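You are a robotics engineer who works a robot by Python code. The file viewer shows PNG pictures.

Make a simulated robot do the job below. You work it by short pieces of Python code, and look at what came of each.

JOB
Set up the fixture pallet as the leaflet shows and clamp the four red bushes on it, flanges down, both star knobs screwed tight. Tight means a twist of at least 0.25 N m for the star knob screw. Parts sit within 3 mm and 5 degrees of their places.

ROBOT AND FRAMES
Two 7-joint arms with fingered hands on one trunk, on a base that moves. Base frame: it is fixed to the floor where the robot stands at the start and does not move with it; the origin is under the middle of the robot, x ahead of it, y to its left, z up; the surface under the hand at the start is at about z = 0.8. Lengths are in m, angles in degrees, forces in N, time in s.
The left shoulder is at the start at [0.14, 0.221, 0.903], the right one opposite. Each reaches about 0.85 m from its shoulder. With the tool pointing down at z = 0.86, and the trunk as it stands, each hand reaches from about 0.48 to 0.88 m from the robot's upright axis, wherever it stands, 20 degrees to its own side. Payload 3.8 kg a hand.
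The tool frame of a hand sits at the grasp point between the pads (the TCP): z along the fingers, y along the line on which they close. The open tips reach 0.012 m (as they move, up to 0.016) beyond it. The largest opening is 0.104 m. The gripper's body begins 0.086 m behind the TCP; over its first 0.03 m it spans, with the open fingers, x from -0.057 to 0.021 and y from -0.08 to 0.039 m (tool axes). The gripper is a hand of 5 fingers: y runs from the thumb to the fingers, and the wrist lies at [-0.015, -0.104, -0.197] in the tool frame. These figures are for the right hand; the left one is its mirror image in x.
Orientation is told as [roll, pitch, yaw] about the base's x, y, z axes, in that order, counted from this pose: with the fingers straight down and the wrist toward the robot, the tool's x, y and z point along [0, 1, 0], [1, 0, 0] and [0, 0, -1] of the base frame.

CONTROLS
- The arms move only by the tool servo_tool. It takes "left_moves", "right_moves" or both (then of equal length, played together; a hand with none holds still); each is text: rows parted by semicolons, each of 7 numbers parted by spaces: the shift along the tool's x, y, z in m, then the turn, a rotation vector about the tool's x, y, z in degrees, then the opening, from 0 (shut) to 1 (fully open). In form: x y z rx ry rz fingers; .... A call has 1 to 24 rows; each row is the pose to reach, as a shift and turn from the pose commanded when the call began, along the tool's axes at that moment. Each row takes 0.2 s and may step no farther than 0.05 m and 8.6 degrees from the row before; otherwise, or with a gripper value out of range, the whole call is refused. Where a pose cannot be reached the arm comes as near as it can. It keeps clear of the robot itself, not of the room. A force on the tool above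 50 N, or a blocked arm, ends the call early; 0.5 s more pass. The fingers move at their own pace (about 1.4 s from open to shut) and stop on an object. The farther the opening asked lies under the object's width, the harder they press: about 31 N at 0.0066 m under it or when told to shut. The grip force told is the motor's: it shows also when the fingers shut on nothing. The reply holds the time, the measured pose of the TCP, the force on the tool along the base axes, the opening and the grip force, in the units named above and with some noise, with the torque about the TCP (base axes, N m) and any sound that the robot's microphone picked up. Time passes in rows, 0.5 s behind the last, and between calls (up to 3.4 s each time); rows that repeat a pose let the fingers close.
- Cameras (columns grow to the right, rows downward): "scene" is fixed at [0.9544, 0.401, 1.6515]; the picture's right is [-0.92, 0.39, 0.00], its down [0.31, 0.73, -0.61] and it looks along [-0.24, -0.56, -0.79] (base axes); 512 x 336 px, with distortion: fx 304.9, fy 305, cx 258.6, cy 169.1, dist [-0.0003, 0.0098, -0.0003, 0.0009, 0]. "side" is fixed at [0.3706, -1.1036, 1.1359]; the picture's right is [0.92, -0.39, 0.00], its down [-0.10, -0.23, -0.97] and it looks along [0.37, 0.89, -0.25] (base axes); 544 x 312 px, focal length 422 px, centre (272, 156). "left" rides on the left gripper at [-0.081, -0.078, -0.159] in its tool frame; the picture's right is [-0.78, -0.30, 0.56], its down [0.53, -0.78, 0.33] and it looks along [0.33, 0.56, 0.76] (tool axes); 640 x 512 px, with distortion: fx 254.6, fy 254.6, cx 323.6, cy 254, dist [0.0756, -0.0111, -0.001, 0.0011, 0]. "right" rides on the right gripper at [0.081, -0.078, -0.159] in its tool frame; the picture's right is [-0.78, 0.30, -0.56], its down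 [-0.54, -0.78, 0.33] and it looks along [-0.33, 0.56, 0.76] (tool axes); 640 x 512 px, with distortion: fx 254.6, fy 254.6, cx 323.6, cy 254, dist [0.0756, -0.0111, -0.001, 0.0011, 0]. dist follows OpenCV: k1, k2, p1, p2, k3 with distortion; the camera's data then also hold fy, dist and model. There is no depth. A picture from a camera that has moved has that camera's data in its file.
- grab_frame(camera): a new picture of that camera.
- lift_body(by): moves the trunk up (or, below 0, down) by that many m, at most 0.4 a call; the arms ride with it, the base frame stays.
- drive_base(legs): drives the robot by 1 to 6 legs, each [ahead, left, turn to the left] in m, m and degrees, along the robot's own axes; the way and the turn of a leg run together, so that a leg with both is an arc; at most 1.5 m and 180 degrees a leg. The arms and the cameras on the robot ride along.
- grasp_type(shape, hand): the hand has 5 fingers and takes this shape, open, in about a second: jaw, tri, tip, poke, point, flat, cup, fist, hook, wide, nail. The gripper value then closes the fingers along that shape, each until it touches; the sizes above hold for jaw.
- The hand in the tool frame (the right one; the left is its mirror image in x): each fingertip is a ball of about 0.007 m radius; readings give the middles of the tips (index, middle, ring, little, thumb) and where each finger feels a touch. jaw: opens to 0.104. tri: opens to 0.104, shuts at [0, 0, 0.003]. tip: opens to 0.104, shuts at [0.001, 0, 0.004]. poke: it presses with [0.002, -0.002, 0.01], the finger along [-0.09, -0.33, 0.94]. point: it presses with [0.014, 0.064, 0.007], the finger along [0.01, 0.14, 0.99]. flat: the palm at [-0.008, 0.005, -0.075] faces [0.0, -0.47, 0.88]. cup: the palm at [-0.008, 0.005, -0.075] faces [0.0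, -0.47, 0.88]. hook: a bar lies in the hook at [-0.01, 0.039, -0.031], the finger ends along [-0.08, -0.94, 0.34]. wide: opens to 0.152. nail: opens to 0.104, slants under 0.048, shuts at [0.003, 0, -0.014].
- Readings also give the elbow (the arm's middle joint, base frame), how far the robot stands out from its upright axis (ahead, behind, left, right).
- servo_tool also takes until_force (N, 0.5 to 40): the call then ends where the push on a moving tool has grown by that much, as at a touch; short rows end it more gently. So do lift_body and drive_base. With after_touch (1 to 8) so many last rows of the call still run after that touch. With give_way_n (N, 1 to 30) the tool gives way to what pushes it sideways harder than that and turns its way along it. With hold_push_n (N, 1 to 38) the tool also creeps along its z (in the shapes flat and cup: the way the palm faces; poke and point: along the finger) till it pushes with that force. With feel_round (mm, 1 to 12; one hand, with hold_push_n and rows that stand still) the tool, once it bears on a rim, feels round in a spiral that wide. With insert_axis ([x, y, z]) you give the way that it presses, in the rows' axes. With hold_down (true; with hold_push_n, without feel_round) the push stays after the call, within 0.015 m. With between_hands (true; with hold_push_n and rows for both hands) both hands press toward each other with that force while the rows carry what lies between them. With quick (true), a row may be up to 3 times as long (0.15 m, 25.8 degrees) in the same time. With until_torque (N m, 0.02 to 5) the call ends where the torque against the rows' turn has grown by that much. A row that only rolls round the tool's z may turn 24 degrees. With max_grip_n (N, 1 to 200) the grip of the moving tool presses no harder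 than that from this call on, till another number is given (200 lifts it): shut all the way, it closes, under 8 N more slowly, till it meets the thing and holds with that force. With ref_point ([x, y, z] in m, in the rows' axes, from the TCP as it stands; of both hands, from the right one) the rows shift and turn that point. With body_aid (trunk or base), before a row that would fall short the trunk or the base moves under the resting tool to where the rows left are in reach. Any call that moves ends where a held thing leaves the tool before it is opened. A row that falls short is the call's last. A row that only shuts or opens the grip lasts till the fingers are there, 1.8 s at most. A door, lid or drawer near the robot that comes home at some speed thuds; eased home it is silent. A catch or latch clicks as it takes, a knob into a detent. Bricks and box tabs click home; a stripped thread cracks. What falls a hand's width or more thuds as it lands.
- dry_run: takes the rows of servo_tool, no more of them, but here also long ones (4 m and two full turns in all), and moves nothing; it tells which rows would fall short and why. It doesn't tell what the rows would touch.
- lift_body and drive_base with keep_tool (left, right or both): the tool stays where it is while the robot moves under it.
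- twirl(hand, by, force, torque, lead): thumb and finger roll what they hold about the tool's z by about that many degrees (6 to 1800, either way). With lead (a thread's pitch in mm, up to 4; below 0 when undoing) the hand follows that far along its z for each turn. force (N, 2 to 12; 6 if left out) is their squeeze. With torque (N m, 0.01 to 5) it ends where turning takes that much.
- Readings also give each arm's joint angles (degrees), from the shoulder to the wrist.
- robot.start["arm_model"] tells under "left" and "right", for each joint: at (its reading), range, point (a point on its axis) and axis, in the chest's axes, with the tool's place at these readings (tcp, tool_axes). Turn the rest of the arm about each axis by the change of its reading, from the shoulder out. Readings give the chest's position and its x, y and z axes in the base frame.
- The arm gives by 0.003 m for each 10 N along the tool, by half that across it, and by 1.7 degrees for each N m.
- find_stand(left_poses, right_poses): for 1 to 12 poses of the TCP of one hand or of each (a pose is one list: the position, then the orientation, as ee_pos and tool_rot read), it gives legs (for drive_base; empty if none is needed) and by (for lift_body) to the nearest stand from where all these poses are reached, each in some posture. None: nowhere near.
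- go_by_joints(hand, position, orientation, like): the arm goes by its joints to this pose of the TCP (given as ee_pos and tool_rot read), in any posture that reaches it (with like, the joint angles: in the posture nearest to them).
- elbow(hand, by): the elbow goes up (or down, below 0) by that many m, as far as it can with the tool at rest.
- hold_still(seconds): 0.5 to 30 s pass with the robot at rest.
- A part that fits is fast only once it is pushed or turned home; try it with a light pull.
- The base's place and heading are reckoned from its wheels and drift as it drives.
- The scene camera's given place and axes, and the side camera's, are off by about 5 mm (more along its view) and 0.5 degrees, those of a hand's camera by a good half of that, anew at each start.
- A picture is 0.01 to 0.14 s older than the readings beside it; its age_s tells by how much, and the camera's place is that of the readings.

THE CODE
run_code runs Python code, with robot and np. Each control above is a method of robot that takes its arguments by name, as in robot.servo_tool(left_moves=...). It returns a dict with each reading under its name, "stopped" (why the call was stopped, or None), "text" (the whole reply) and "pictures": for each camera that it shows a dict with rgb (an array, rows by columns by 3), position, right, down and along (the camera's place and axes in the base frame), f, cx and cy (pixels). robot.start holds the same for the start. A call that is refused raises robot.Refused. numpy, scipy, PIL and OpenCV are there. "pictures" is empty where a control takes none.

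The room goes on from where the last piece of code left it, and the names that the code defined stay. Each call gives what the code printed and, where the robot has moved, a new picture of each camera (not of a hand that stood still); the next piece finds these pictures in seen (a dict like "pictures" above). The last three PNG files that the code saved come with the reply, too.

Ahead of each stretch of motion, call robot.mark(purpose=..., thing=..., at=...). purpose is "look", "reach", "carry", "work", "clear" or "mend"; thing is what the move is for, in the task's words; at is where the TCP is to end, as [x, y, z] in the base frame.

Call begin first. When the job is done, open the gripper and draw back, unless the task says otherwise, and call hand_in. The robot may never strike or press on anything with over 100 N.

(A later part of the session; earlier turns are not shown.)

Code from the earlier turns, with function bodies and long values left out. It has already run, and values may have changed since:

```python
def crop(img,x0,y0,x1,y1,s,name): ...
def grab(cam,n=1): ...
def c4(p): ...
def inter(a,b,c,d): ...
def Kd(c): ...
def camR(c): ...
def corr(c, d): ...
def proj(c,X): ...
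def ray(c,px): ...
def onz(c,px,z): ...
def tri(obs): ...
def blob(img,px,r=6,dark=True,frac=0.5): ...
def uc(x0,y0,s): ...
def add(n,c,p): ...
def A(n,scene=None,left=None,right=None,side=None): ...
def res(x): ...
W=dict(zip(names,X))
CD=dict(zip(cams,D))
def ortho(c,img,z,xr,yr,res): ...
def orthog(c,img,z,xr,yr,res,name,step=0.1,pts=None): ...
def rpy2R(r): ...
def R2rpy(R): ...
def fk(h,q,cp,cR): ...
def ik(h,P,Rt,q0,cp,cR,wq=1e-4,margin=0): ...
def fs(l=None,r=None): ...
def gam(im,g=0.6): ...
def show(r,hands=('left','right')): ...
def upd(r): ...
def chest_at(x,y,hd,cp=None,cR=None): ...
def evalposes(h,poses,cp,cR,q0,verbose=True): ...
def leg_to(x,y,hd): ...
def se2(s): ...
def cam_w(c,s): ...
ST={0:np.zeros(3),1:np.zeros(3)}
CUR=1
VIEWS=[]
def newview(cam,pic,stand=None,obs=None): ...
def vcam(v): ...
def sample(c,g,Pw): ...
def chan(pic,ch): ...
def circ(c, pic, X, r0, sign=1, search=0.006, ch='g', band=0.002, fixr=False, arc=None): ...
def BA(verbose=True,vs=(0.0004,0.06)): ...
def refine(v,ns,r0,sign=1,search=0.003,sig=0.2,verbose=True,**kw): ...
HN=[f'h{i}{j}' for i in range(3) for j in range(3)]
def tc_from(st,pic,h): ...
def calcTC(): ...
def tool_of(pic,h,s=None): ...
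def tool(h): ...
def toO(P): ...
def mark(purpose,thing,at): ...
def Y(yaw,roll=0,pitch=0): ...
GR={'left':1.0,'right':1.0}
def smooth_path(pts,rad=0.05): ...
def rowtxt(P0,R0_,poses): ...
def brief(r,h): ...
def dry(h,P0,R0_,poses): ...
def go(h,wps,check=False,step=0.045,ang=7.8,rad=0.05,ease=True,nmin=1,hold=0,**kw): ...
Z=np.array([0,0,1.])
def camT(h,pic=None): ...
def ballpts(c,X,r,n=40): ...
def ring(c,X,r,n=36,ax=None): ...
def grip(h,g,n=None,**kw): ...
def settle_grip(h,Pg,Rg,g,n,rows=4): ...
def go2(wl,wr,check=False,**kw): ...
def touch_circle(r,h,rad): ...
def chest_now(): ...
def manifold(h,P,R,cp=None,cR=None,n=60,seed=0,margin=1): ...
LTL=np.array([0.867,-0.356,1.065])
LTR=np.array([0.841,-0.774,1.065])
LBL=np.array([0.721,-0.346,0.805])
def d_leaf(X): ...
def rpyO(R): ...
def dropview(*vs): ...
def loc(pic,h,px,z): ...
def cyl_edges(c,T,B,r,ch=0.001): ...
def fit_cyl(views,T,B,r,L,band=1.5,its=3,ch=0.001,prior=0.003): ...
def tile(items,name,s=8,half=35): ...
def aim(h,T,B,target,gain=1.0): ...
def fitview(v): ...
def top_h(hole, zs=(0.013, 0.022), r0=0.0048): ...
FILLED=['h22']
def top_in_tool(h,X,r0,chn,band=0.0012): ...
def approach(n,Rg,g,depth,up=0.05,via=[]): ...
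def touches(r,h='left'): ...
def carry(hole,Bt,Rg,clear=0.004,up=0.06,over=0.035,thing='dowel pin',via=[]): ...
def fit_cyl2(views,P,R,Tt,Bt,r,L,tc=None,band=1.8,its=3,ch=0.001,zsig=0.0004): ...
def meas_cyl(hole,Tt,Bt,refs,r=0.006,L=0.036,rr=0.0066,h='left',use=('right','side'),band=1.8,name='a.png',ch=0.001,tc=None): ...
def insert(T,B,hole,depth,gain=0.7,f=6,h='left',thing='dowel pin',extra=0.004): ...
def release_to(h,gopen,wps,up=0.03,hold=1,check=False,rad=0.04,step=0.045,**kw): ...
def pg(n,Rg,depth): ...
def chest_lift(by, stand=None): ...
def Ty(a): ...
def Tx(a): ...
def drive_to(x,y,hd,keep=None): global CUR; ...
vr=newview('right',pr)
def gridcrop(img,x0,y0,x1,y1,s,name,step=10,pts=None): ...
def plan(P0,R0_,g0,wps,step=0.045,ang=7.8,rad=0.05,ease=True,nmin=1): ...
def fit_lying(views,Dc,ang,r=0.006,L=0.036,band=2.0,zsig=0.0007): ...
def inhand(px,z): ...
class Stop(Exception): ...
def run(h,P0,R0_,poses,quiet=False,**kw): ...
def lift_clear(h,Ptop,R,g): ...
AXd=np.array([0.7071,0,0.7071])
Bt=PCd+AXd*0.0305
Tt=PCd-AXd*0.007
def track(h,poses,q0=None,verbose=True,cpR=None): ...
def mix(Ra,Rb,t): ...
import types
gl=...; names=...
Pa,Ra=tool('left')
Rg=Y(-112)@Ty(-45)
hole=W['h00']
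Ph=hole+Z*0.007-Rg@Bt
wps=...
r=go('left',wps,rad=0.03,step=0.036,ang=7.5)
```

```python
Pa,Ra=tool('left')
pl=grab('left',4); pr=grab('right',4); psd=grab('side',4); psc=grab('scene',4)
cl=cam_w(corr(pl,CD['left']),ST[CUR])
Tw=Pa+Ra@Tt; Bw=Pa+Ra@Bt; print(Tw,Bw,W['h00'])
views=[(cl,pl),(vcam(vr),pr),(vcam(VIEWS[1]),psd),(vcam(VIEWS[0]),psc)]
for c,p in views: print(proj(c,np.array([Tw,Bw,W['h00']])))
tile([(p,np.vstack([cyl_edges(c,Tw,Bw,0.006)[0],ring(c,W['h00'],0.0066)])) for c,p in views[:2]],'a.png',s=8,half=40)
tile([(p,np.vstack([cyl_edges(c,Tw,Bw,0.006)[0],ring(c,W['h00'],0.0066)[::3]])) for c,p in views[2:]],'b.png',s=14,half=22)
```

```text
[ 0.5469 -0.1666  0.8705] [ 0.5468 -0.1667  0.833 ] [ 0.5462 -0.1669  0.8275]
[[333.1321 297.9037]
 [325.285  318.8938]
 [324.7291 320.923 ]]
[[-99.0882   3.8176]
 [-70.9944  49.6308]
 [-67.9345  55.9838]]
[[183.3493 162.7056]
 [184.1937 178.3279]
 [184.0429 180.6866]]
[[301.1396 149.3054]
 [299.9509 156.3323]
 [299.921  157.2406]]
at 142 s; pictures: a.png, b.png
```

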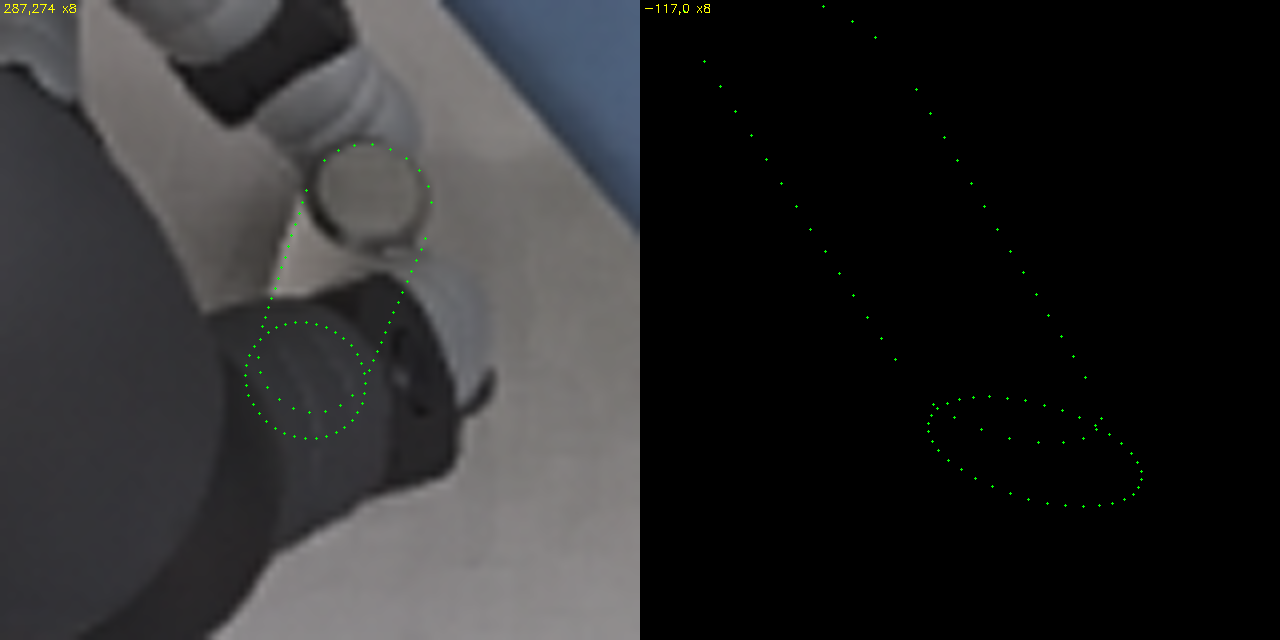

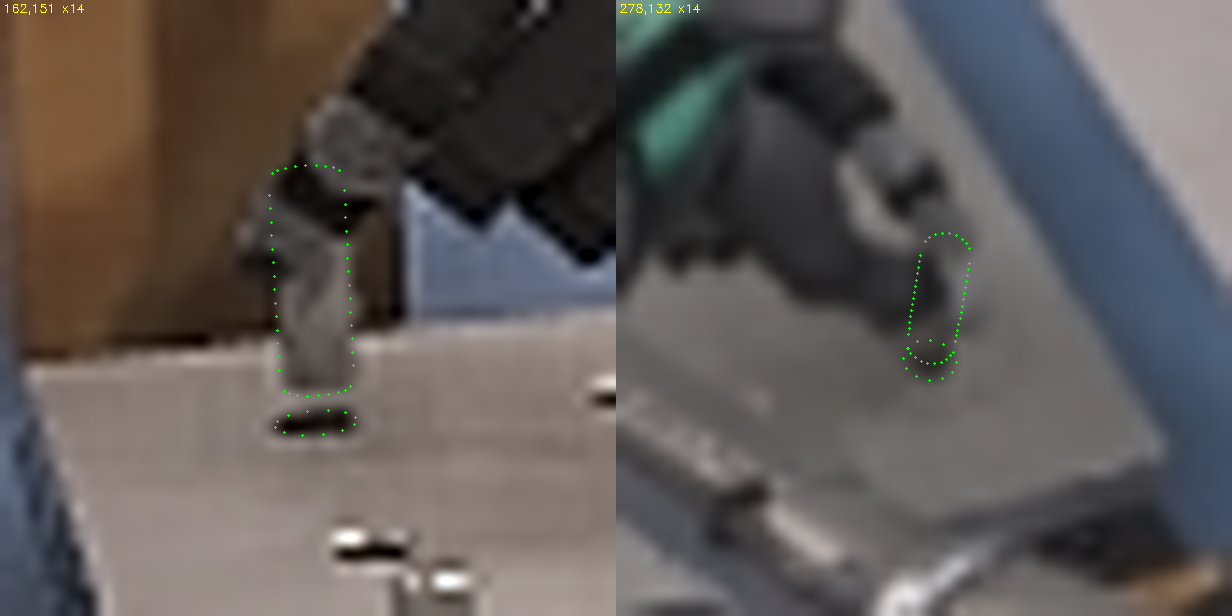

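```python
print([k for k in W])
vl=newview('left',pl); refine(vl,['h10','h11','h01'],0.0066,search=0.003); refine(vl,['rA0','rA1','rA2','rA3','rA4'],0.0066,search=0.004)
cl2=vcam(vl)
o=circ(cl2,pl,Tw,0.0055,sign=-1,search=0.0,band=0.0012); print(o)
tile([(pl,ring(cl2,W['h10'],0.0066)),(pl,ring(cl2,W['h20']+Z*0.018,0.006)),(pl,ring(cl2,W['h22']+Z*0.018,0.006))],'a.png',s=8,half=25)
```

```text
['h00', 'h01', 'h02', 'h10', 'h11', 'h12', 'h20', 'h21', 'h22', 'd0', 'd1', 'd2', 'd3', 'p0', 'p1', 'p2', 'p3', 'w0', 'w1', 'b0', 'b1', 'b2', 'b3', 'barA', 'barA_c0', 'barA_c1', 'barA_c2', 'barA_c3', 'tray_c0', 'tray_c1', 'tray_c2', 'tray_c3', 'wb_c0', 'wb_c1', 'wb_c2', 'wb_c0b', 'tray_c0b', 'pal_c0', 'pal_c1', 'pal_c2', 'pal_c3', 'kb_c0', 'kb_c1', 'kb_c2', 'kb_c3', 'k0', 'k1', 'rA0', 'rA1', 'rA2', 'rA3', 'rA4', 'barB', 'rB0', 'rB1', 'rB2', 'rB3', 'rB4']
left h10 [-0.61  0.06] r 6.69 med 0.10 ok 0.69 False
left h11 [ 0.83 -3.5 ] r 6.05 med 0.37 ok 0.54 False
left h01 [-3.39 -2.52] r 7.31 med 0.14 ok 0.56 False
left rA0 [-0.45 -0.1 ] r 5.94 med 0.12 ok 1.00 True
left rA1 [-0.09 -0.38] r 5.25 med 0.16 ok 1.00 False
left rA2 [-0.57 -0.45] r 5.87 med 0.10 ok 1.00 True
left rA3 [-0.18 -0.9 ] r 5.72 med 0.47 ok 1.00 False
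left rA4 [-0.   -0.11] r 5.40 med 0.23 ok 1.00 False
(array([ 0.547 , -0.1672,  0.8705]), np.float64(0.004690060599999807), np.float64(0.048510727733553846), np.float64(0.9166666666666666))
at 142 s; pictures: a.png
```

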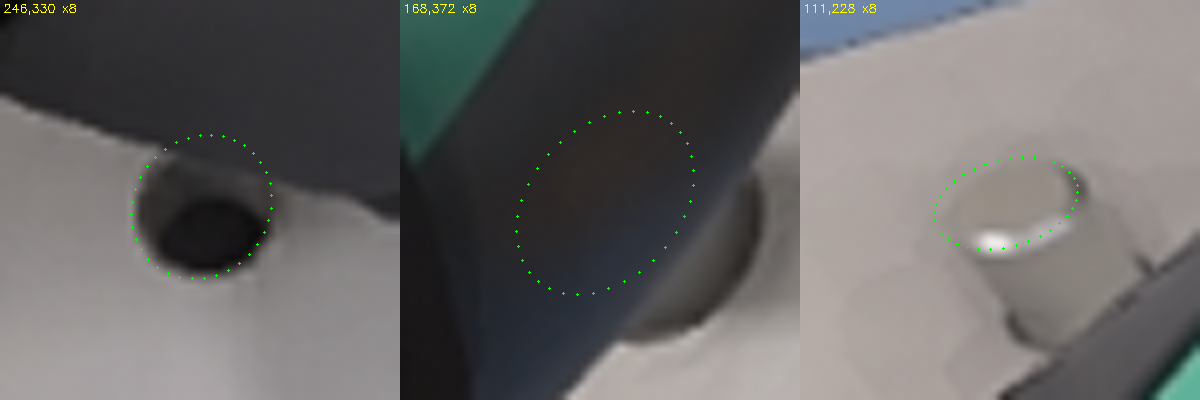

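```python
dropview(vl)
Bm=Bw+np.array([0.0002,-0.0002,0]); Tm=Bm+Z*0.0375
r,dep=insert(Tm,Bm,W['h00'],0.012,gain=0,f=4,extra=0.002)
```

```text
t=144.1 stop=None P=[ 0.5467 -0.1705  0.8476] rpy=[ -45.    -0.2 -112. ] F=[0.0, 0.4, -0.4] T=[-0.02, 0.02, 0.01] gap=0.0056 gf=6.3 q=[98.1, 110.4, -116.0, 130.0, 132.3, -67.5, -42.7] elb=[0.635, 0.1694, 1.1039]
   | left_touch: [[0.0002, 0.004, 0.0026], -, -, -, [0.0002, -0.0082, 0.0035]]
   | left joints allow a turn about the tool's z of: [160.0, -40.0]
depth mm [ 0.1  0.6 12.3] tips [-0.0008, 0.0079, 0.0033] [-0.0009, -0.0133, 0.0031]
at 144 s; pictures: scene, left, side
```

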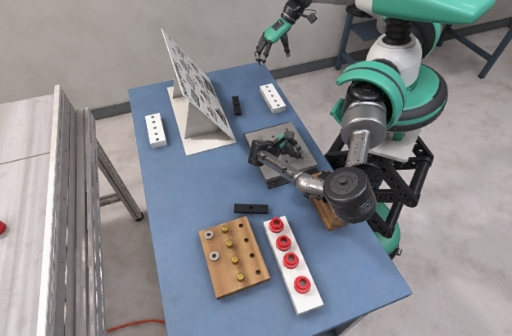

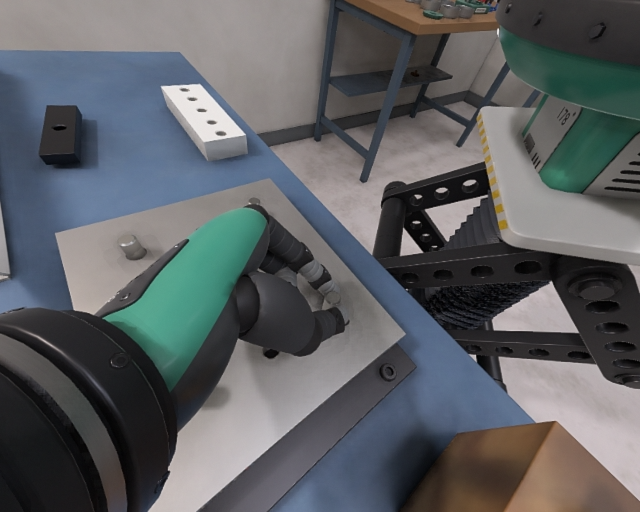

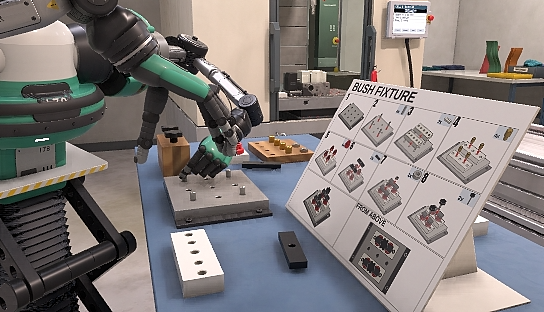

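```python
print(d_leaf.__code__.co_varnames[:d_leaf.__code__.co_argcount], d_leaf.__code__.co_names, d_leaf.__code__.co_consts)
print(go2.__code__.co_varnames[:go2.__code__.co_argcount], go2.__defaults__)
print(LBL,LTL,LTR)
print({k:np.round(W[k],4) for k in W if k[:2] in('rA','rB')})
print(HN)
```

```text
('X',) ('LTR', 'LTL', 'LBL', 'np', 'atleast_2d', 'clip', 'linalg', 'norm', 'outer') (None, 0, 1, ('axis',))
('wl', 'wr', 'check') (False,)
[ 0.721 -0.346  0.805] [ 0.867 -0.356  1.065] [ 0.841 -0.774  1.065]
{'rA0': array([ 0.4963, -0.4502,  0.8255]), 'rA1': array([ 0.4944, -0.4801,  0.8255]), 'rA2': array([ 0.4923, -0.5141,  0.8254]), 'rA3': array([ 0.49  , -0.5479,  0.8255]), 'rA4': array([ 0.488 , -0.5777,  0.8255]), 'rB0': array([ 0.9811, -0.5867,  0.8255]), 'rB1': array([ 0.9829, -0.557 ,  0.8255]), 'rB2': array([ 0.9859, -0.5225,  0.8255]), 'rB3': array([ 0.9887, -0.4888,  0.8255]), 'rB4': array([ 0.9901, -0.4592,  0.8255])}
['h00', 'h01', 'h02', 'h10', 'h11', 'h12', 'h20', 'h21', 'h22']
at 144 s; pictures: none, as the robot has not moved
```

```python
HANDPTS=np.array([[0,0,0],[0.05,0.03,-0.07],[-0.02,0.03,-0.07],[0.057,0.039,-0.1],[0.057,-0.08,-0.11],[-0.021,-0.08,-0.11],[-0.021,0.039,-0.1],[-0.081,-0.078,-0.159],[0.015,-0.104,-0.197]])
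def d_gusset(X):
    a=np.array([0.895,-0.44,0.804]); b=np.array([0.836,-0.44,1.005]); X=np.atleast_2d(X); t=np.clip((X-a)@(b-a)/((b-a)@(b-a)),0,1); return np.linalg.norm(X-a-np.outer(t,b-a),axis=1)
def clearance(h,poses,cpR=None,q0=None,every=2):
    o=track(h,poses,verbose=False,cpR=cpR,q0=q0); hp=HANDPTS*([1,1,1] if h=='left' else [-1,1,1])
    for i,((P,R,g),(q,e,pts)) in enumerate(zip(poses,o)):
        if i%every and i!=len(poses)-1: continue
        H=P+hp@R.T; fa=pts[3]+np.outer(np.linspace(0,1,12),pts[5]-pts[3])
        print(i,np.round(P,3),np.round(q).astype(int),'e %.3f'%e,'leaf hand %.3f arm %.3f gus %.3f zmin %.3f'%(np.min(d_leaf(H)),np.min(d_leaf(fa)),d_gusset(H).min(),H[1:,2].min()),'wr',np.round(pts[5],2),'el',np.round(pts[3],2))
    return o
Rdrag=Y(-80)@Tx(-25)
PK=np.array([-0.002,-0.002,0.01])
Pa,Ra=tool('left')
Phov=W['rB4']+np.array([0,0.012,0.045])-Rdrag@PK
wps=[(np.array([0.70,-0.14,0.91]),mix(Ra,Rdrag,0.3),0.35),(np.array([0.95,-0.20,0.91]),Rdrag,0.35),(np.array([0.995,-0.33,0.90]),Rdrag,0.35),(Phov,Rdrag,0.35)]
poses=plan(Pa,Ra,0.35,[(Pa+Z*0.04,Ra,0.35)]+wps,rad=0.05)
print(len(poses),dry('left',Pa,Ra,poses)); o=clearance('left',poses)
```

```text
19 every row is in reach
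left fingertips at the last pose, as now bent (base frame): [[0.998, -0.439, 0.88], [1.0, -0.403, 0.933], [1.016, -0.395, 0.939], [1.027, -0.39, 0.942], [0.994, -0.419, 0.872]]
0 [ 0.548 -0.17   0.869] [  99  112 -113  131  133  -70  -40] e 0.000 leaf hand 0.156 arm 0.240 gus 0.293 zmin 0.883 wr [ 0.73 -0.13  1.  ] el [0.63 0.17 1.1 ]
2 [ 0.623 -0.155  0.899] [ 103  118 -105  124  135  -78  -43] e 0.000 leaf hand 0.148 arm 0.273 gus 0.256 zmin 0.924 wr [ 0.78 -0.09  1.04] el [0.61 0.18 1.1 ]
4 [ 0.707 -0.146  0.909] [ 106  119 -102  113  135  -79  -49] e 0.000 leaf hand 0.157 arm 0.309 gus 0.249 zmin 0.948 wr [ 0.84 -0.05  1.06] el [0.6  0.18 1.1 ]
6 [ 0.788 -0.161  0.91 ] [ 110  117 -103  104  134  -71  -54] e 0.000 leaf hand 0.170 arm 0.328 gus 0.253 zmin 0.965 wr [ 0.87 -0.03  1.07] el [0.61 0.18 1.09]
8 [ 0.868 -0.18   0.91 ] [ 114  113 -107   96  136  -60  -61] e 0.000 leaf hand 0.168 arm 0.338 gus 0.253 zmin 0.977 wr [ 0.9  -0.02  1.06] el [0.63 0.16 1.09]
10 [ 0.944 -0.211  0.909] [ 119  107 -114   88  141  -45  -70] e 0.000 leaf hand 0.164 arm 0.330 gus 0.241 zmin 0.975 wr [ 0.93 -0.03  1.04] el [0.65 0.14 1.08]
12 [ 0.98  -0.287  0.903] [ 117   90 -120   76  154  -39  -75] e 0.000 leaf hand 0.128 arm 0.267 gus 0.188 zmin 0.969 wr [ 0.96 -0.11  1.04] el [0.7  0.08 1.11]
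14 [ 0.994 -0.371  0.893] [ 105   75 -113   66  162  -35  -77] e 0.000 leaf hand 0.117 arm 0.201 gus 0.138 zmin 0.959 wr [ 0.98 -0.19  1.03] el [0.73 0.01 1.11]
16 [ 0.992 -0.428  0.883] [  99   66 -107   59  162  -33  -75] e 0.000 leaf hand 0.072 arm 0.158 gus 0.116 zmin 0.949 wr [ 0.98 -0.25  1.02] el [ 0.74 -0.04  1.1 ]
18 [ 0.992 -0.444  0.88 ] [  98   63 -106   56  162  -32  -75] e 0.000 leaf hand 0.063 arm 0.146 gus 0.114 zmin 0.946 wr [ 0.98 -0.27  1.02] el [ 0.74 -0.05  1.1 ]
at 144 s; pictures: scene, side
```

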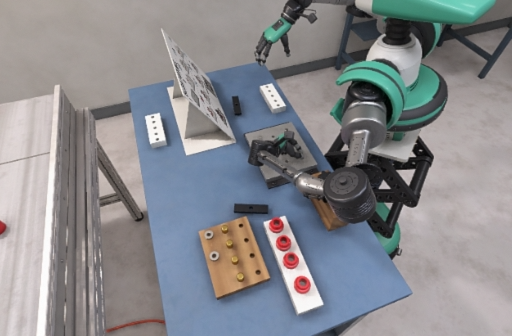

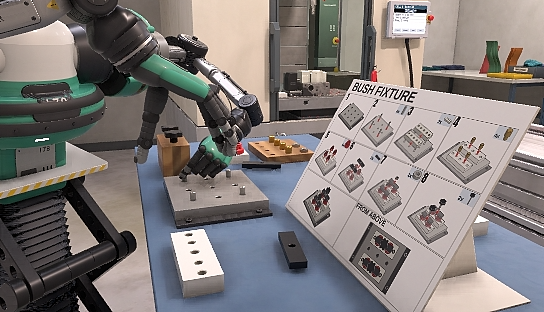

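```python
Rdrag=Y(-88)@Tx(-25)
Phov=W['rB4']+np.array([0,0.012,0.045])-Rdrag@PK
wps=[(np.array([0.70,-0.14,0.915]),mix(Ra,Rdrag,0.3),0.35),(np.array([0.95,-0.20,0.915]),Rdrag,0.35),(np.array([0.995,-0.33,0.905]),Rdrag,0.35),(Phov,Rdrag,0.35)]
poses=plan(Pa,Ra,0.35,[(Pa+Z*0.04,Ra,0.35)]+wps,rad=0.05)
txt=dry('left',Pa,Ra,poses); print(txt); o=clearance('left',poses,every=6)
Pd=Phov-np.array([0,0.012,0.05]); print(dry('left',Pa,Ra,poses+[(Pd,Rdrag,0)]))
if 'every row' in txt:
    mark('work','dowel pin',Pa-Z*0.005)
    r=run('left',Pa,Ra,[(Pa-Z*0.003,Ra,0),(Pa-Z*0.005,Ra,0)],until_force=4)
    mark('clear','dowel pin',Phov)
    Pa,Ra=tool('left')
    poses=[(Pa,Ra,0.3),(Pa+Z*0.003,Ra,0.3)]+plan(Pa+Z*0.003,Ra,0.3,[(Pa+Z*0.05,Ra,0.3)]+wps,rad=0.04)
    r=run('left',Pa,Ra,poses)
```

```text
every row is in reach
left fingertips at the last pose, as now bent (base frame): [[0.997, -0.44, 0.88], [1.004, -0.404, 0.933], [1.021, -0.398, 0.939], [1.033, -0.395, 0.942], [0.996, -0.419, 0.872]]
0 [ 0.548 -0.17   0.869] [  99  112 -113  131  133  -70  -40] e 0.000 leaf hand 0.156 arm 0.240 gus 0.293 zmin 0.883 wr [ 0.73 -0.13  1.  ] el [0.63 0.17 1.1 ]
6 [ 0.787 -0.161  0.915] [ 110  114 -103  101  136  -75  -57] e 0.000 leaf hand 0.164 arm 0.324 gus 0.248 zmin 0.969 wr [ 0.88 -0.03  1.07] el [0.62 0.17 1.09]
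12 [ 0.981 -0.29   0.908] [ 114   85 -118   67  161  -50  -84] e 0.000 leaf hand 0.128 arm 0.275 gus 0.187 zmin 0.974 wr [ 0.99 -0.11  1.04] el [0.71 0.06 1.11]
18 [ 0.992 -0.445  0.88 ] [ 92  58 -99  43 162 -46 -82] e 0.000 leaf hand 0.083 arm 0.155 gus 0.115 zmin 0.946 wr [ 1.   -0.27  1.02] el [ 0.74 -0.08  1.09]
every row is in reach
left fingertips at the last pose, as now bent (base frame): [[0.997, -0.452, 0.83], [1.004, -0.416, 0.883], [1.021, -0.41, 0.889], [1.033, -0.407, 0.892], [0.996, -0.431, 0.822]]
t=144.9 stop=None P=[ 0.5458 -0.17    0.8412] rpy=[ -45.    -0.2 -112.1] F=[-0.1, 0.8, -0.1] T=[0.0, -0.04, 0.0] gap=0.0056 gf=5.8 q=[97.8, 109.8, -116.7, 129.5, 132.3, -66.8, -43.5] elb=[0.6339, 0.1694, 1.1068]
   | left_touch: [[0.0, 0.0044, 0.0035], -, -, -, [-0.0003, -0.0085, 0.0028]]
   | left joints allow a turn about the tool's z of: [150.0, -40.0]
t=150.5 stop=None P=[ 0.9919 -0.4458  0.8819] rpy=[ -0.1 -24.9 -88.2] F=[-0.7, 0.3, -0.4] T=[0.04, 0.02, 0.03] gap=0.0358 gf=0.1 q=[86.8, 57.3, -85.9, 42.7, 151.6, -48.2, -77.8] elb=[0.7393, -0.0677, 1.074]
   | left joints allow a turn about the tool's z of: [10.0, -30.0]
at 151 s; pictures: scene, left, side
```

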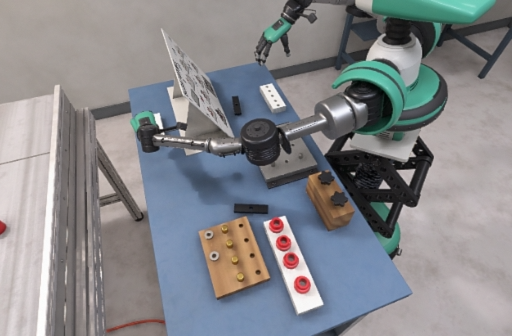

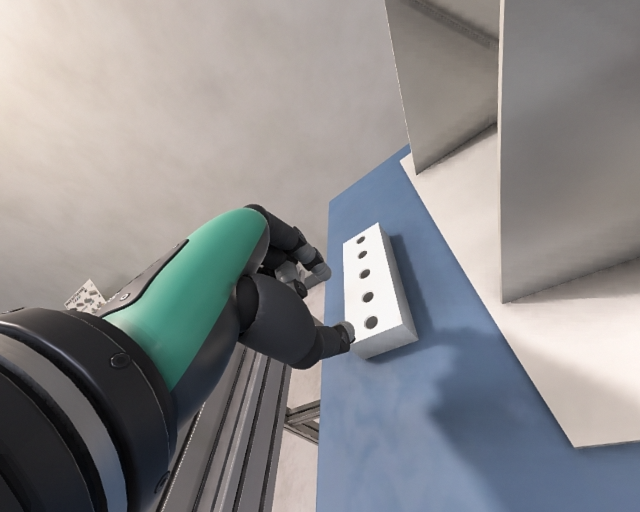

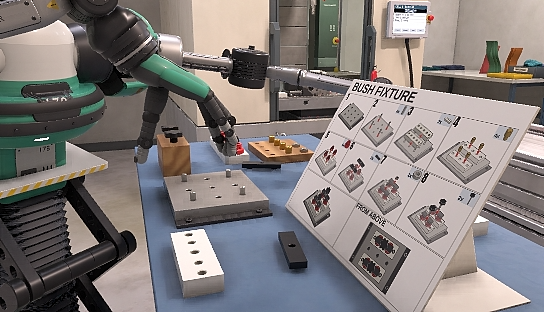

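```python
FILLED=set(FILLED)|{'h00'} if not isinstance(FILLED,list) else FILLED+['h00']
psd=grab('side',4); cs=vcam(VIEWS[1])
tile([(psd,cyl_edges(cs,W[n]+Z*0.018,W[n],0.006)[0][::2]) for n in ['h00','h02','h20','h22']],'b.png',s=12,half=13)
pl=grab('left',4); cl=cam_w(corr(pl,CD['left']),ST[CUR])
RB={}
for n in ['rB4','rB3','rB2','rB1','rB0']:
    o=circ(cl,pl,W[n],0.0066,1,search=0.006); RB[n]=o[0]; print(n,np.round(o[0],4),np.round((o[0]-W[n])*1000,1),'r %.2f med %.2f ok %.2f'%(o[1]*1000,o[2],o[3]))
tile([(pl,np.vstack([ring(cl,RB[n],0.0066)[::2] for n in RB]))],'a.png',s=6,half=75)
print(np.diff(np.array(list(RB.values())),axis=0))
```

```text
rB4 [ 0.9883 -0.4572  0.8255] [-1.8  2.   0. ] r 6.24 med 0.05 ok 1.00
rB3 [ 0.9864 -0.487   0.8255] [-2.3  1.8  0. ] r 5.95 med 0.10 ok 1.00
rB2 [ 0.984  -0.5206  0.8255] [-1.9  1.9  0. ] r 6.10 med 0.08 ok 1.00
rB1 [ 0.982  -0.5544  0.8255] [-0.8  2.6  0. ] r 5.72 med 0.21 ok 1.00
rB0 [ 0.9798 -0.5841  0.8255] [-1.3  2.6  0. ] r 5.99 med 0.22 ok 1.00
[[-0.0019 -0.0298 -0.    ]
 [-0.0023 -0.0336 -0.    ]
 [-0.002  -0.0338 -0.    ]
 [-0.0022 -0.0297  0.    ]]
at 151 s; pictures: b.png, a.png
```

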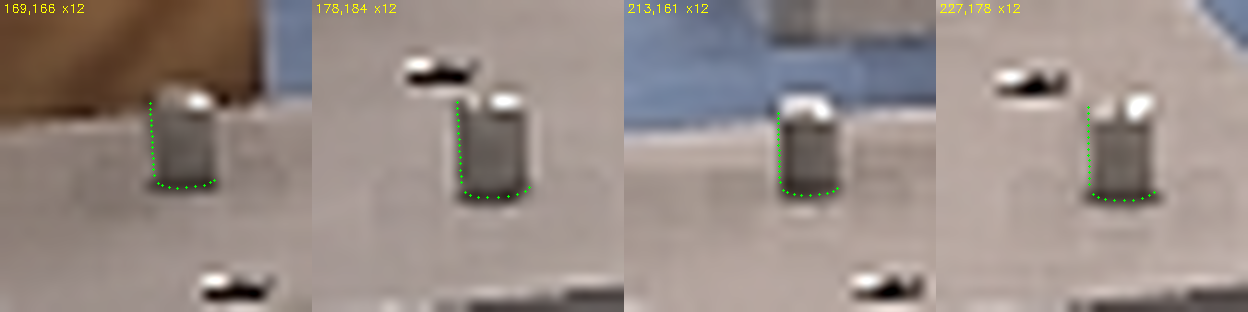

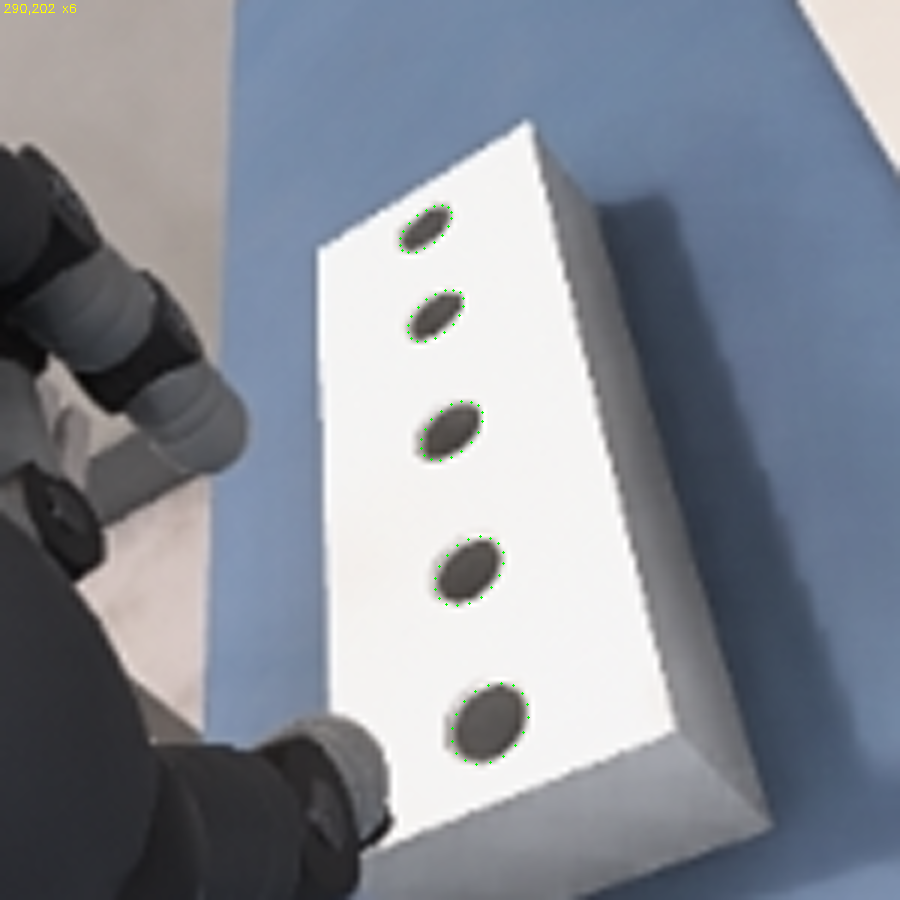

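```python
mark('reach','rail',RB['rB4']-Rdrag@PK)
r=upd(robot.grasp_type(shape='poke',hand='left')); GR['left']=1.0; print(r['text'])
Pa,Ra=tool('left'); print(np.round(Pa+np.array(r['left_fingertips'])@Ra.T,4))
```

```text
time_s: 152.1
left_ee_pos: [0.9988, -0.4298, 0.8853]
left_tool_rot: [-0.1, -24.9, -87.3]
left_force: [0.1, -0.3, 0.0]
left_ft_torque: [-0.01, -0.01, 0.02]
left_finger_gap: 0.0001
left_gripper_force: 0.0
left_shape: poke
left_fingertips: [[-0.0016, 0.0057, 0.0048], [0.0087, -0.0026, -0.0435], [0.025, -0.007, -0.0494], [0.0376, -0.0079, -0.0555], [-0.0102, 0.0002, -0.0366]]
left_joint angles: [86.9, 57.3, -86.1, 42.7, 151.7, -48.2, -77.8]
left_elbow: [0.7416, -0.069, 1.0783]
right_ee_pos: [0.4915, -0.5198, 0.9905]
right_tool_rot: [0.1, 0.0, 5.5]
right_force: [-0.2, 0.3, 0.1]
right_ft_torque: [0.03, 0.03, -0.04]
right_finger_gap: 0.1037
right_gripper_force: 0.0
right_shape: jaw
right_fingertips: [[0.0065, 0.0586, 0.0032], [-0.0101, 0.0583, 0.0042], [-0.028, 0.0586, -0.0003], [-0.0428, 0.0567, -0.0189], [0.0002, -0.0587, 0.0024]]
right_joint angles: [90.7, 42.4, -67.8, 114.7, 83.3, -70.8, 11.1]
right_elbow: [0.0807, -0.6045, 1.0906]
trunk travel left (down, up): [-0.199, 0.258]
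robot x, y, heading: [0.2307, -0.1368, -54.5]
stands out: [0.724, 0.383, 0.624, 0.468]
chest position: [0.2451, -0.1528, 1.1224]
chest axes: [[0.5716, -0.8015, -0.1758], [0.8142, 0.5806, -0.0001], [0.1022, -0.1431, 0.9844]]
[[ 0.9906 -0.4529  0.8804]
 [ 1.     -0.4247  0.9207]
 [ 1.0161 -0.4177  0.9242]
 [ 1.0286 -0.4139  0.9293]
 [ 0.9813 -0.4307  0.9156]]
at 152 s; pictures: scene, left, side
```

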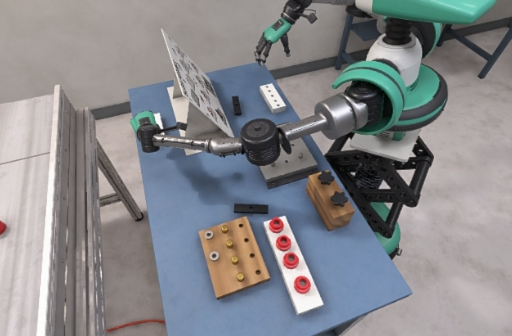

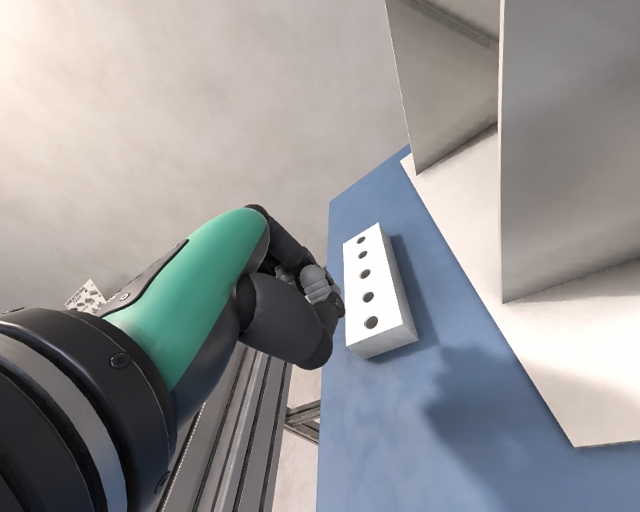

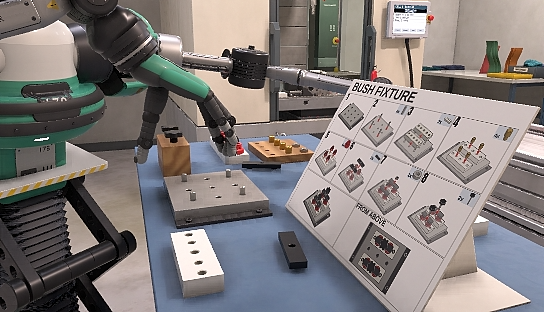

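```python
BALL=np.array([-0.0016,0.0057,0.0048])
Pt=RB['rB4']+Z*0.003-Rdrag@BALL
mark('reach','rail',Pt)
r=go('left',[(Pt+Z*0.025,Rdrag,1.0),(Pt+Z*0.008,Rdrag,1.0)],step=0.025,rad=0.01)
Pa,Ra=tool('left'); print('ball',Pa+Ra@BALL-RB['rB4'])
r=run('left',Pa,Ra,[(Pt+Z*z,Rdrag,1.0) for z in (0.005,0.002,0.0,-0.002,-0.004)],until_force=3)
Pa,Ra=tool('left'); print('ball',Pa+Ra@np.array(r['left_fingertips'][0])-RB['rB4'])
```

```text
t=153.4 stop=None P=[ 0.9895 -0.449   0.8396] rpy=[  0.3 -25.1 -87.8] F=[0.3, -0.7, -0.3] T=[-0.02, -0.01, -0.01] gap=0.0001 gf=0.1 q=[76.0, 52.6, -71.9, 37.5, 145.5, -48.2, -81.3] elb=[0.7305, -0.0835, 1.0487]
   | left joints allow a turn about the tool's z of: [0.0, -30.0]
ball [-0.0001  0.0009  0.0122]
t=154.6 stop=stopped in row 3 (left hand): the force on the tool changed by as much as was asked; the commanded pose now lies on the row's line, as far along as the tool got P=[ 0.9891 -0.4501  0.8351] rpy=[ -0.3 -25.  -88.1] F=[0.3, -0.7, 1.6] T=[0.01, 0.02, -0.02] gap=0.0001 gf=0.1 q=[76.3, 50.7, -71.6, 34.0, 145.5, -50.2, -82.4] elb=[0.7303, -0.0909, 1.0455]
   | left_touch: [[-0.0033, -0.0038, 0.007], -, -, -, -]
   | left joints allow a turn about the tool's z of: [0.0, -30.0]
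   | stopped in row 3 (left hand): the force on the tool changed by as much as was asked; the commanded pose now lies on the row's line, as far along as the tool got
ball [-0.001   0.0052  0.0071]
at 155 s; pictures: scene, left, side
```

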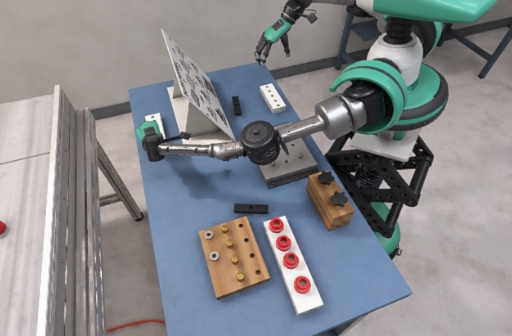

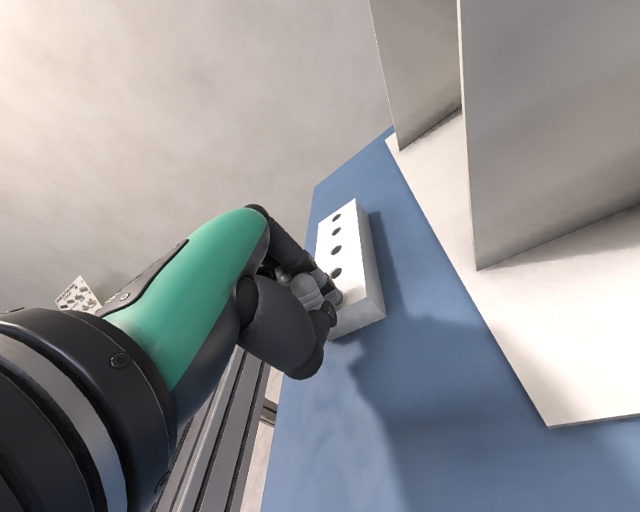

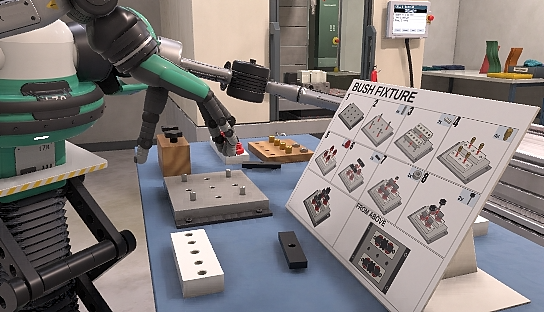

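```python
print(r['left_fingertips'])
BALL=np.array(r['left_fingertips'][0])
Pt=RB['rB4']+np.array([0,0.0005,0.003])-Rdrag@BALL
mark('reach','rail',Pt)
Pa,Ra=tool('left')
r=run('left',Pa,Ra,[(Pa+Z*0.0015+0.4*(Pt-Pa)*[1,1,0],Rdrag,1.0)]+[(Pt+Z*z,Rdrag,1.0) for z in (0.005,0.002,0.0,-0.002,-0.004)],until_force=4)
Pa,Ra=tool('left'); print('ball',Pa+Ra@np.array(r['left_fingertips'][0])-RB['rB4'], r['left_fingertips'][0])
pl=grab('left',2); cl=cam_w(corr(pl,CD['left']),ST[CUR])
tile([(pl,np.vstack([ring(cl,RB[n],0.0066)[::2] for n in ['rB4','rB3']]))],'a.png',s=8,half=50)
```

```text
[[-0.0019, 0.0005, 0.003], [0.0093, -0.0045, -0.0476], [0.025, -0.007, -0.0551], [0.0366, -0.0076, -0.0609], [-0.0056, -0.0037, -0.0413]]
t=156.6 stop=stopped in row 6 (left hand): the force on the tool changed by as much as was asked; the commanded pose now lies on the row's line, as far along as the tool got P=[ 0.9906 -0.4546  0.8286] rpy=[ -0.1 -24.9 -88.1] F=[-0.8, -0.2, 1.7] T=[0.0, 0.02, -0.03] gap=0.0001 gf=0.1 q=[73.5, 48.1, -62.7, 31.1, 138.0, -51.9, -81.9] elb=[0.7274, -0.0988, 1.0363]
   | left_touch: [[-0.0025, 0.0024, 0.0045], -, -, -, -]
   | left joints allow a turn about the tool's z of: [0.0, -30.0]
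   | stopped in row 6 (left hand): the force on the tool changed by as much as was asked; the commanded pose now lies on the row's line, as far along as the tool got
ball [0.0004 0.0008 0.0006] [-0.0019, 0.0005, 0.003]
at 157 s; pictures: scene, left, side, a.png
```

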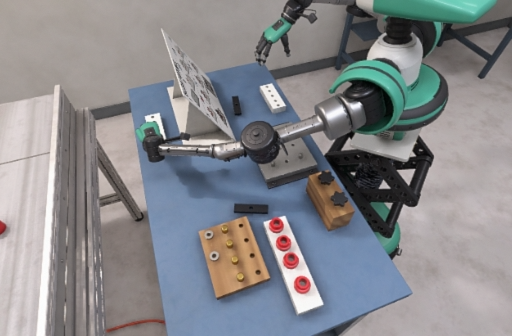

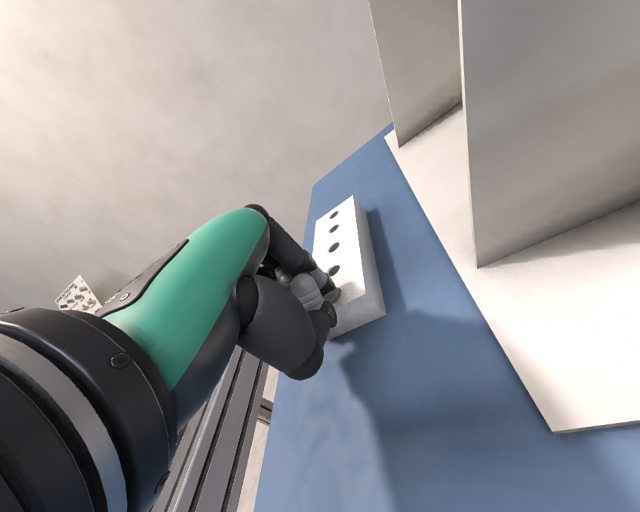

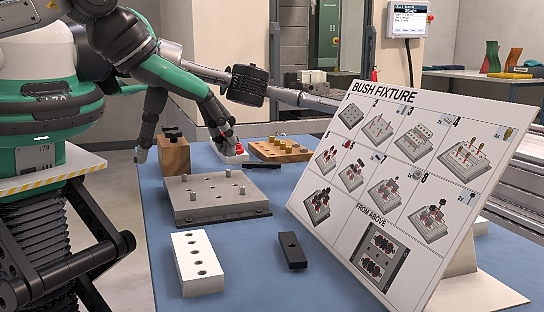

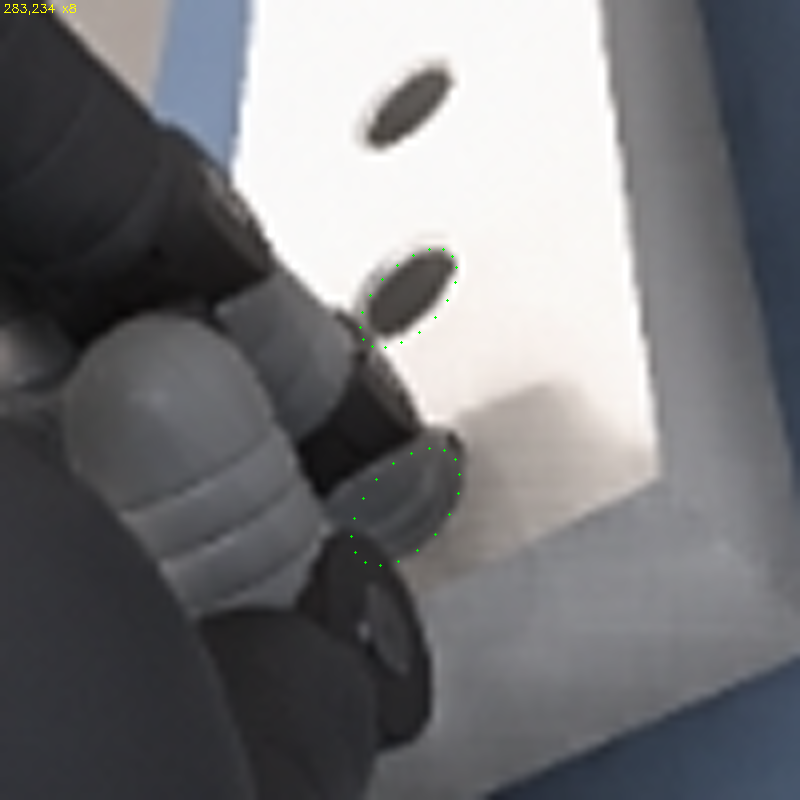

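```python
Pa,Ra=tool('left')
dvec=np.array([0.055,0.9985,0]); Pe=Pa+dvec*0.265
poses=plan(Pa,Rdrag,1.0,[(Pe,Rdrag,1.0)],step=0.02)
poses=[(Pa+dvec*0.003,Rdrag,1.0)]+poses
txt=dry('left',Pa,Ra,poses); print(len(poses),txt); o=clearance('left',poses,every=5)
if 'every row' in txt:
    mark('carry','rail',Pe)
    r=run('left',Pa,Ra,poses,hold_push_n=3)
```

```text
18 every row is in reach
left fingertips at the last pose, as now bent (base frame): [[1.006, -0.178, 0.826], [1.015, -0.152, 0.869], [1.031, -0.145, 0.875], [1.043, -0.141, 0.88], [1.001, -0.156, 0.864]]
0 [ 0.991 -0.452  0.829] [ 73  49 -63  32 138 -51 -82] e 0.000 leaf hand 0.101 arm 0.155 gus 0.100 zmin 0.894 wr [ 1.   -0.27  0.96] el [ 0.72 -0.11  1.03]
5 [ 0.995 -0.371  0.829] [ 64  63 -59  46 144 -51 -84] e 0.000 leaf hand 0.153 arm 0.225 gus 0.124 zmin 0.894 wr [ 1.   -0.19  0.96] el [ 0.73 -0.03  1.04]
10 [ 1.    -0.278  0.829] [ 53  74 -56  51 155 -56 -91] e 0.000 leaf hand 0.181 arm 0.302 gus 0.195 zmin 0.894 wr [ 1.01 -0.1   0.96] el [0.72 0.03 1.06]
15 [ 1.005 -0.197  0.829] [ 38  80 -46  48 162 -63 -98] e 0.000 leaf hand 0.232 arm 0.368 gus 0.267 zmin 0.894 wr [ 1.01 -0.02  0.96] el [0.71 0.06 1.07]
17 [ 1.005 -0.19   0.829] [ 36  80 -43  48 162 -64 -98] e 0.000 leaf hand 0.237 arm 0.373 gus 0.274 zmin 0.894 wr [ 1.01 -0.01  0.96] el [0.71 0.06 1.06]
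t=160.7 stop=None P=[ 1.0059 -0.1911  0.8264] rpy=[  0.3 -25.1 -88. ] F=[0.0, -1.9, 3.9] T=[-0.01, 0.01, -0.01] gap=0.0001 gf=0.0 q=[38.3, 80.6, -47.3, 48.2, 164.0, -63.3, -99.1] elb=[0.7111, 0.0691, 1.064]
   | left_touch: [[-0.0027, 0.0006, 0.0019], -, -, -, -]
   | left joints allow a turn about the tool's z of: [20.0, 0.0]
at 161 s; pictures: scene, left, side
```

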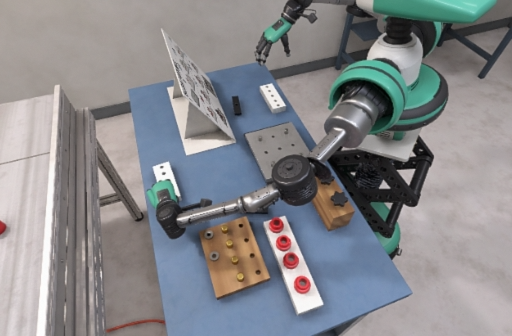

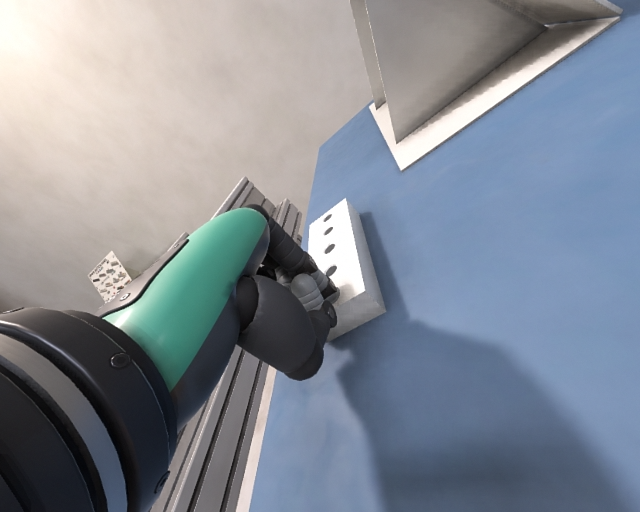

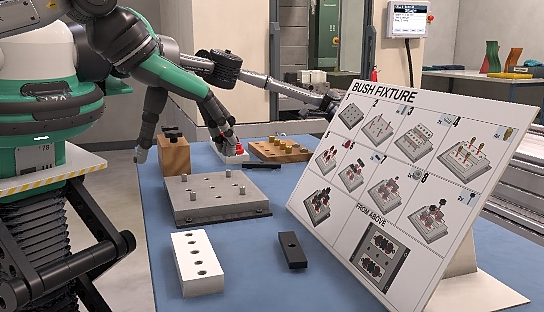

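```python
Pa,Ra=tool('left'); pl=grab('left',4); cl=cam_w(corr(pl,CD['left']),ST[CUR])
b4=Pa+Ra@BALL; b4[2]=0.8255; print('ball',b4)
for n,d in [('rB3',0.030),('rB2',0.064),('rB1',0.098),('rB0',0.128)]:
    o=circ(cl,pl,b4-d*np.array([0.04,1,0]),0.0062,1,search=0.007); RB[n]=o[0]; print(n,np.round(o[0],4),'r %.2f med %.2f ok %.2f'%(o[1]*1000,o[2],o[3]))
RB['rB4']=b4
tile([(pl,np.vstack([ring(cl,RB[n],0.0066)[::2] for n in RB]))],'a.png',s=6,half=65)
d=RB['rB4']-RB['rB0']; yB=-np.degrees(np.arctan2(d[0],d[1])); print('yaw',yB)
CB=(RB['rB1']+RB['rB2']+RB['rB3'])/3
RgB=Y(yB); PhB=CB+Z*0.045
poses=[(Pa+Z*0.004,Ra,1.0)]+plan(Pa+Z*0.004,Ra,1.0,[(Pa+Z*0.035,Ra,1.0),(PhB+np.array([0,0.02,0.01]),mix(Ra,RgB,0.8),1.0),(PhB,RgB,1.0)],rad=0.02,ang=8.3)
print(len(poses),dry('left',Pa,Ra,poses+[(CB-Z*0.012,RgB,1.0)])); o=clearance('left',poses,every=3)
```

```text
ball [ 1.0041 -0.1929  0.8255]
rB3 [ 1.0032 -0.223   0.8255] r 5.70 med 0.13 ok 1.00
rB2 [ 1.0041 -0.2573  0.8255] r 6.13 med 0.30 ok 1.00
rB1 [ 1.0043 -0.2912  0.8255] r 5.79 med 0.29 ok 1.00
rB0 [ 1.0051 -0.3218  0.8255] r 6.12 med 0.37 ok 0.98
yaw 0.4402758851602062
16 every row is in reach
left fingertips at the last pose, as now bent (base frame): [[1.006, -0.244, 0.808], [1.003, -0.233, 0.858], [1.0, -0.217, 0.866], [0.998, -0.205, 0.872], [1.004, -0.248, 0.852]]
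0 [ 1.006 -0.191  0.83 ] [ 36  80 -43  48 162 -64 -98] e 0.000 leaf hand 0.236 arm 0.373 gus 0.274 zmin 0.896 wr [ 1.01 -0.01  0.96] el [0.71 0.06 1.07]
3 [ 1.005 -0.202  0.865] [-20  79  24  69 139 -48 -70] e 0.000 leaf hand 0.213 arm 0.347 gus 0.265 zmin 0.935 wr [ 0.98 -0.03  1.01] el [0.68 0.1  1.07]
6 [ 1.005 -0.215  0.871] [-39  77  44  86 100 -34 -17] e 0.000 leaf hand 0.190 arm 0.286 gus 0.252 zmin 0.942 wr [ 0.93 -0.08  1.03] el [0.67 0.12 1.07]
9 [ 1.004 -0.229  0.876] [-41  83  45  94  63 -43  38] e 0.000 leaf hand 0.116 arm 0.217 gus 0.203 zmin 0.945 wr [ 0.9  -0.14  1.06] el [0.69 0.1  1.09]
12 [ 1.004 -0.249  0.874] [-45  97  43  91  58 -58  69] e 0.000 leaf hand 0.068 arm 0.143 gus 0.149 zmin 0.944 wr [ 0.9  -0.22  1.07] el [0.72 0.05 1.13]
15 [ 1.004 -0.257  0.87 ] [-48 104  43  87  61 -62  77] e 0.000 leaf hand 0.071 arm 0.118 gus 0.138 zmin 0.941 wr [ 0.9  -0.24  1.07] el [0.72 0.02 1.15]
at 161 s; pictures: scene, side, a.png
```

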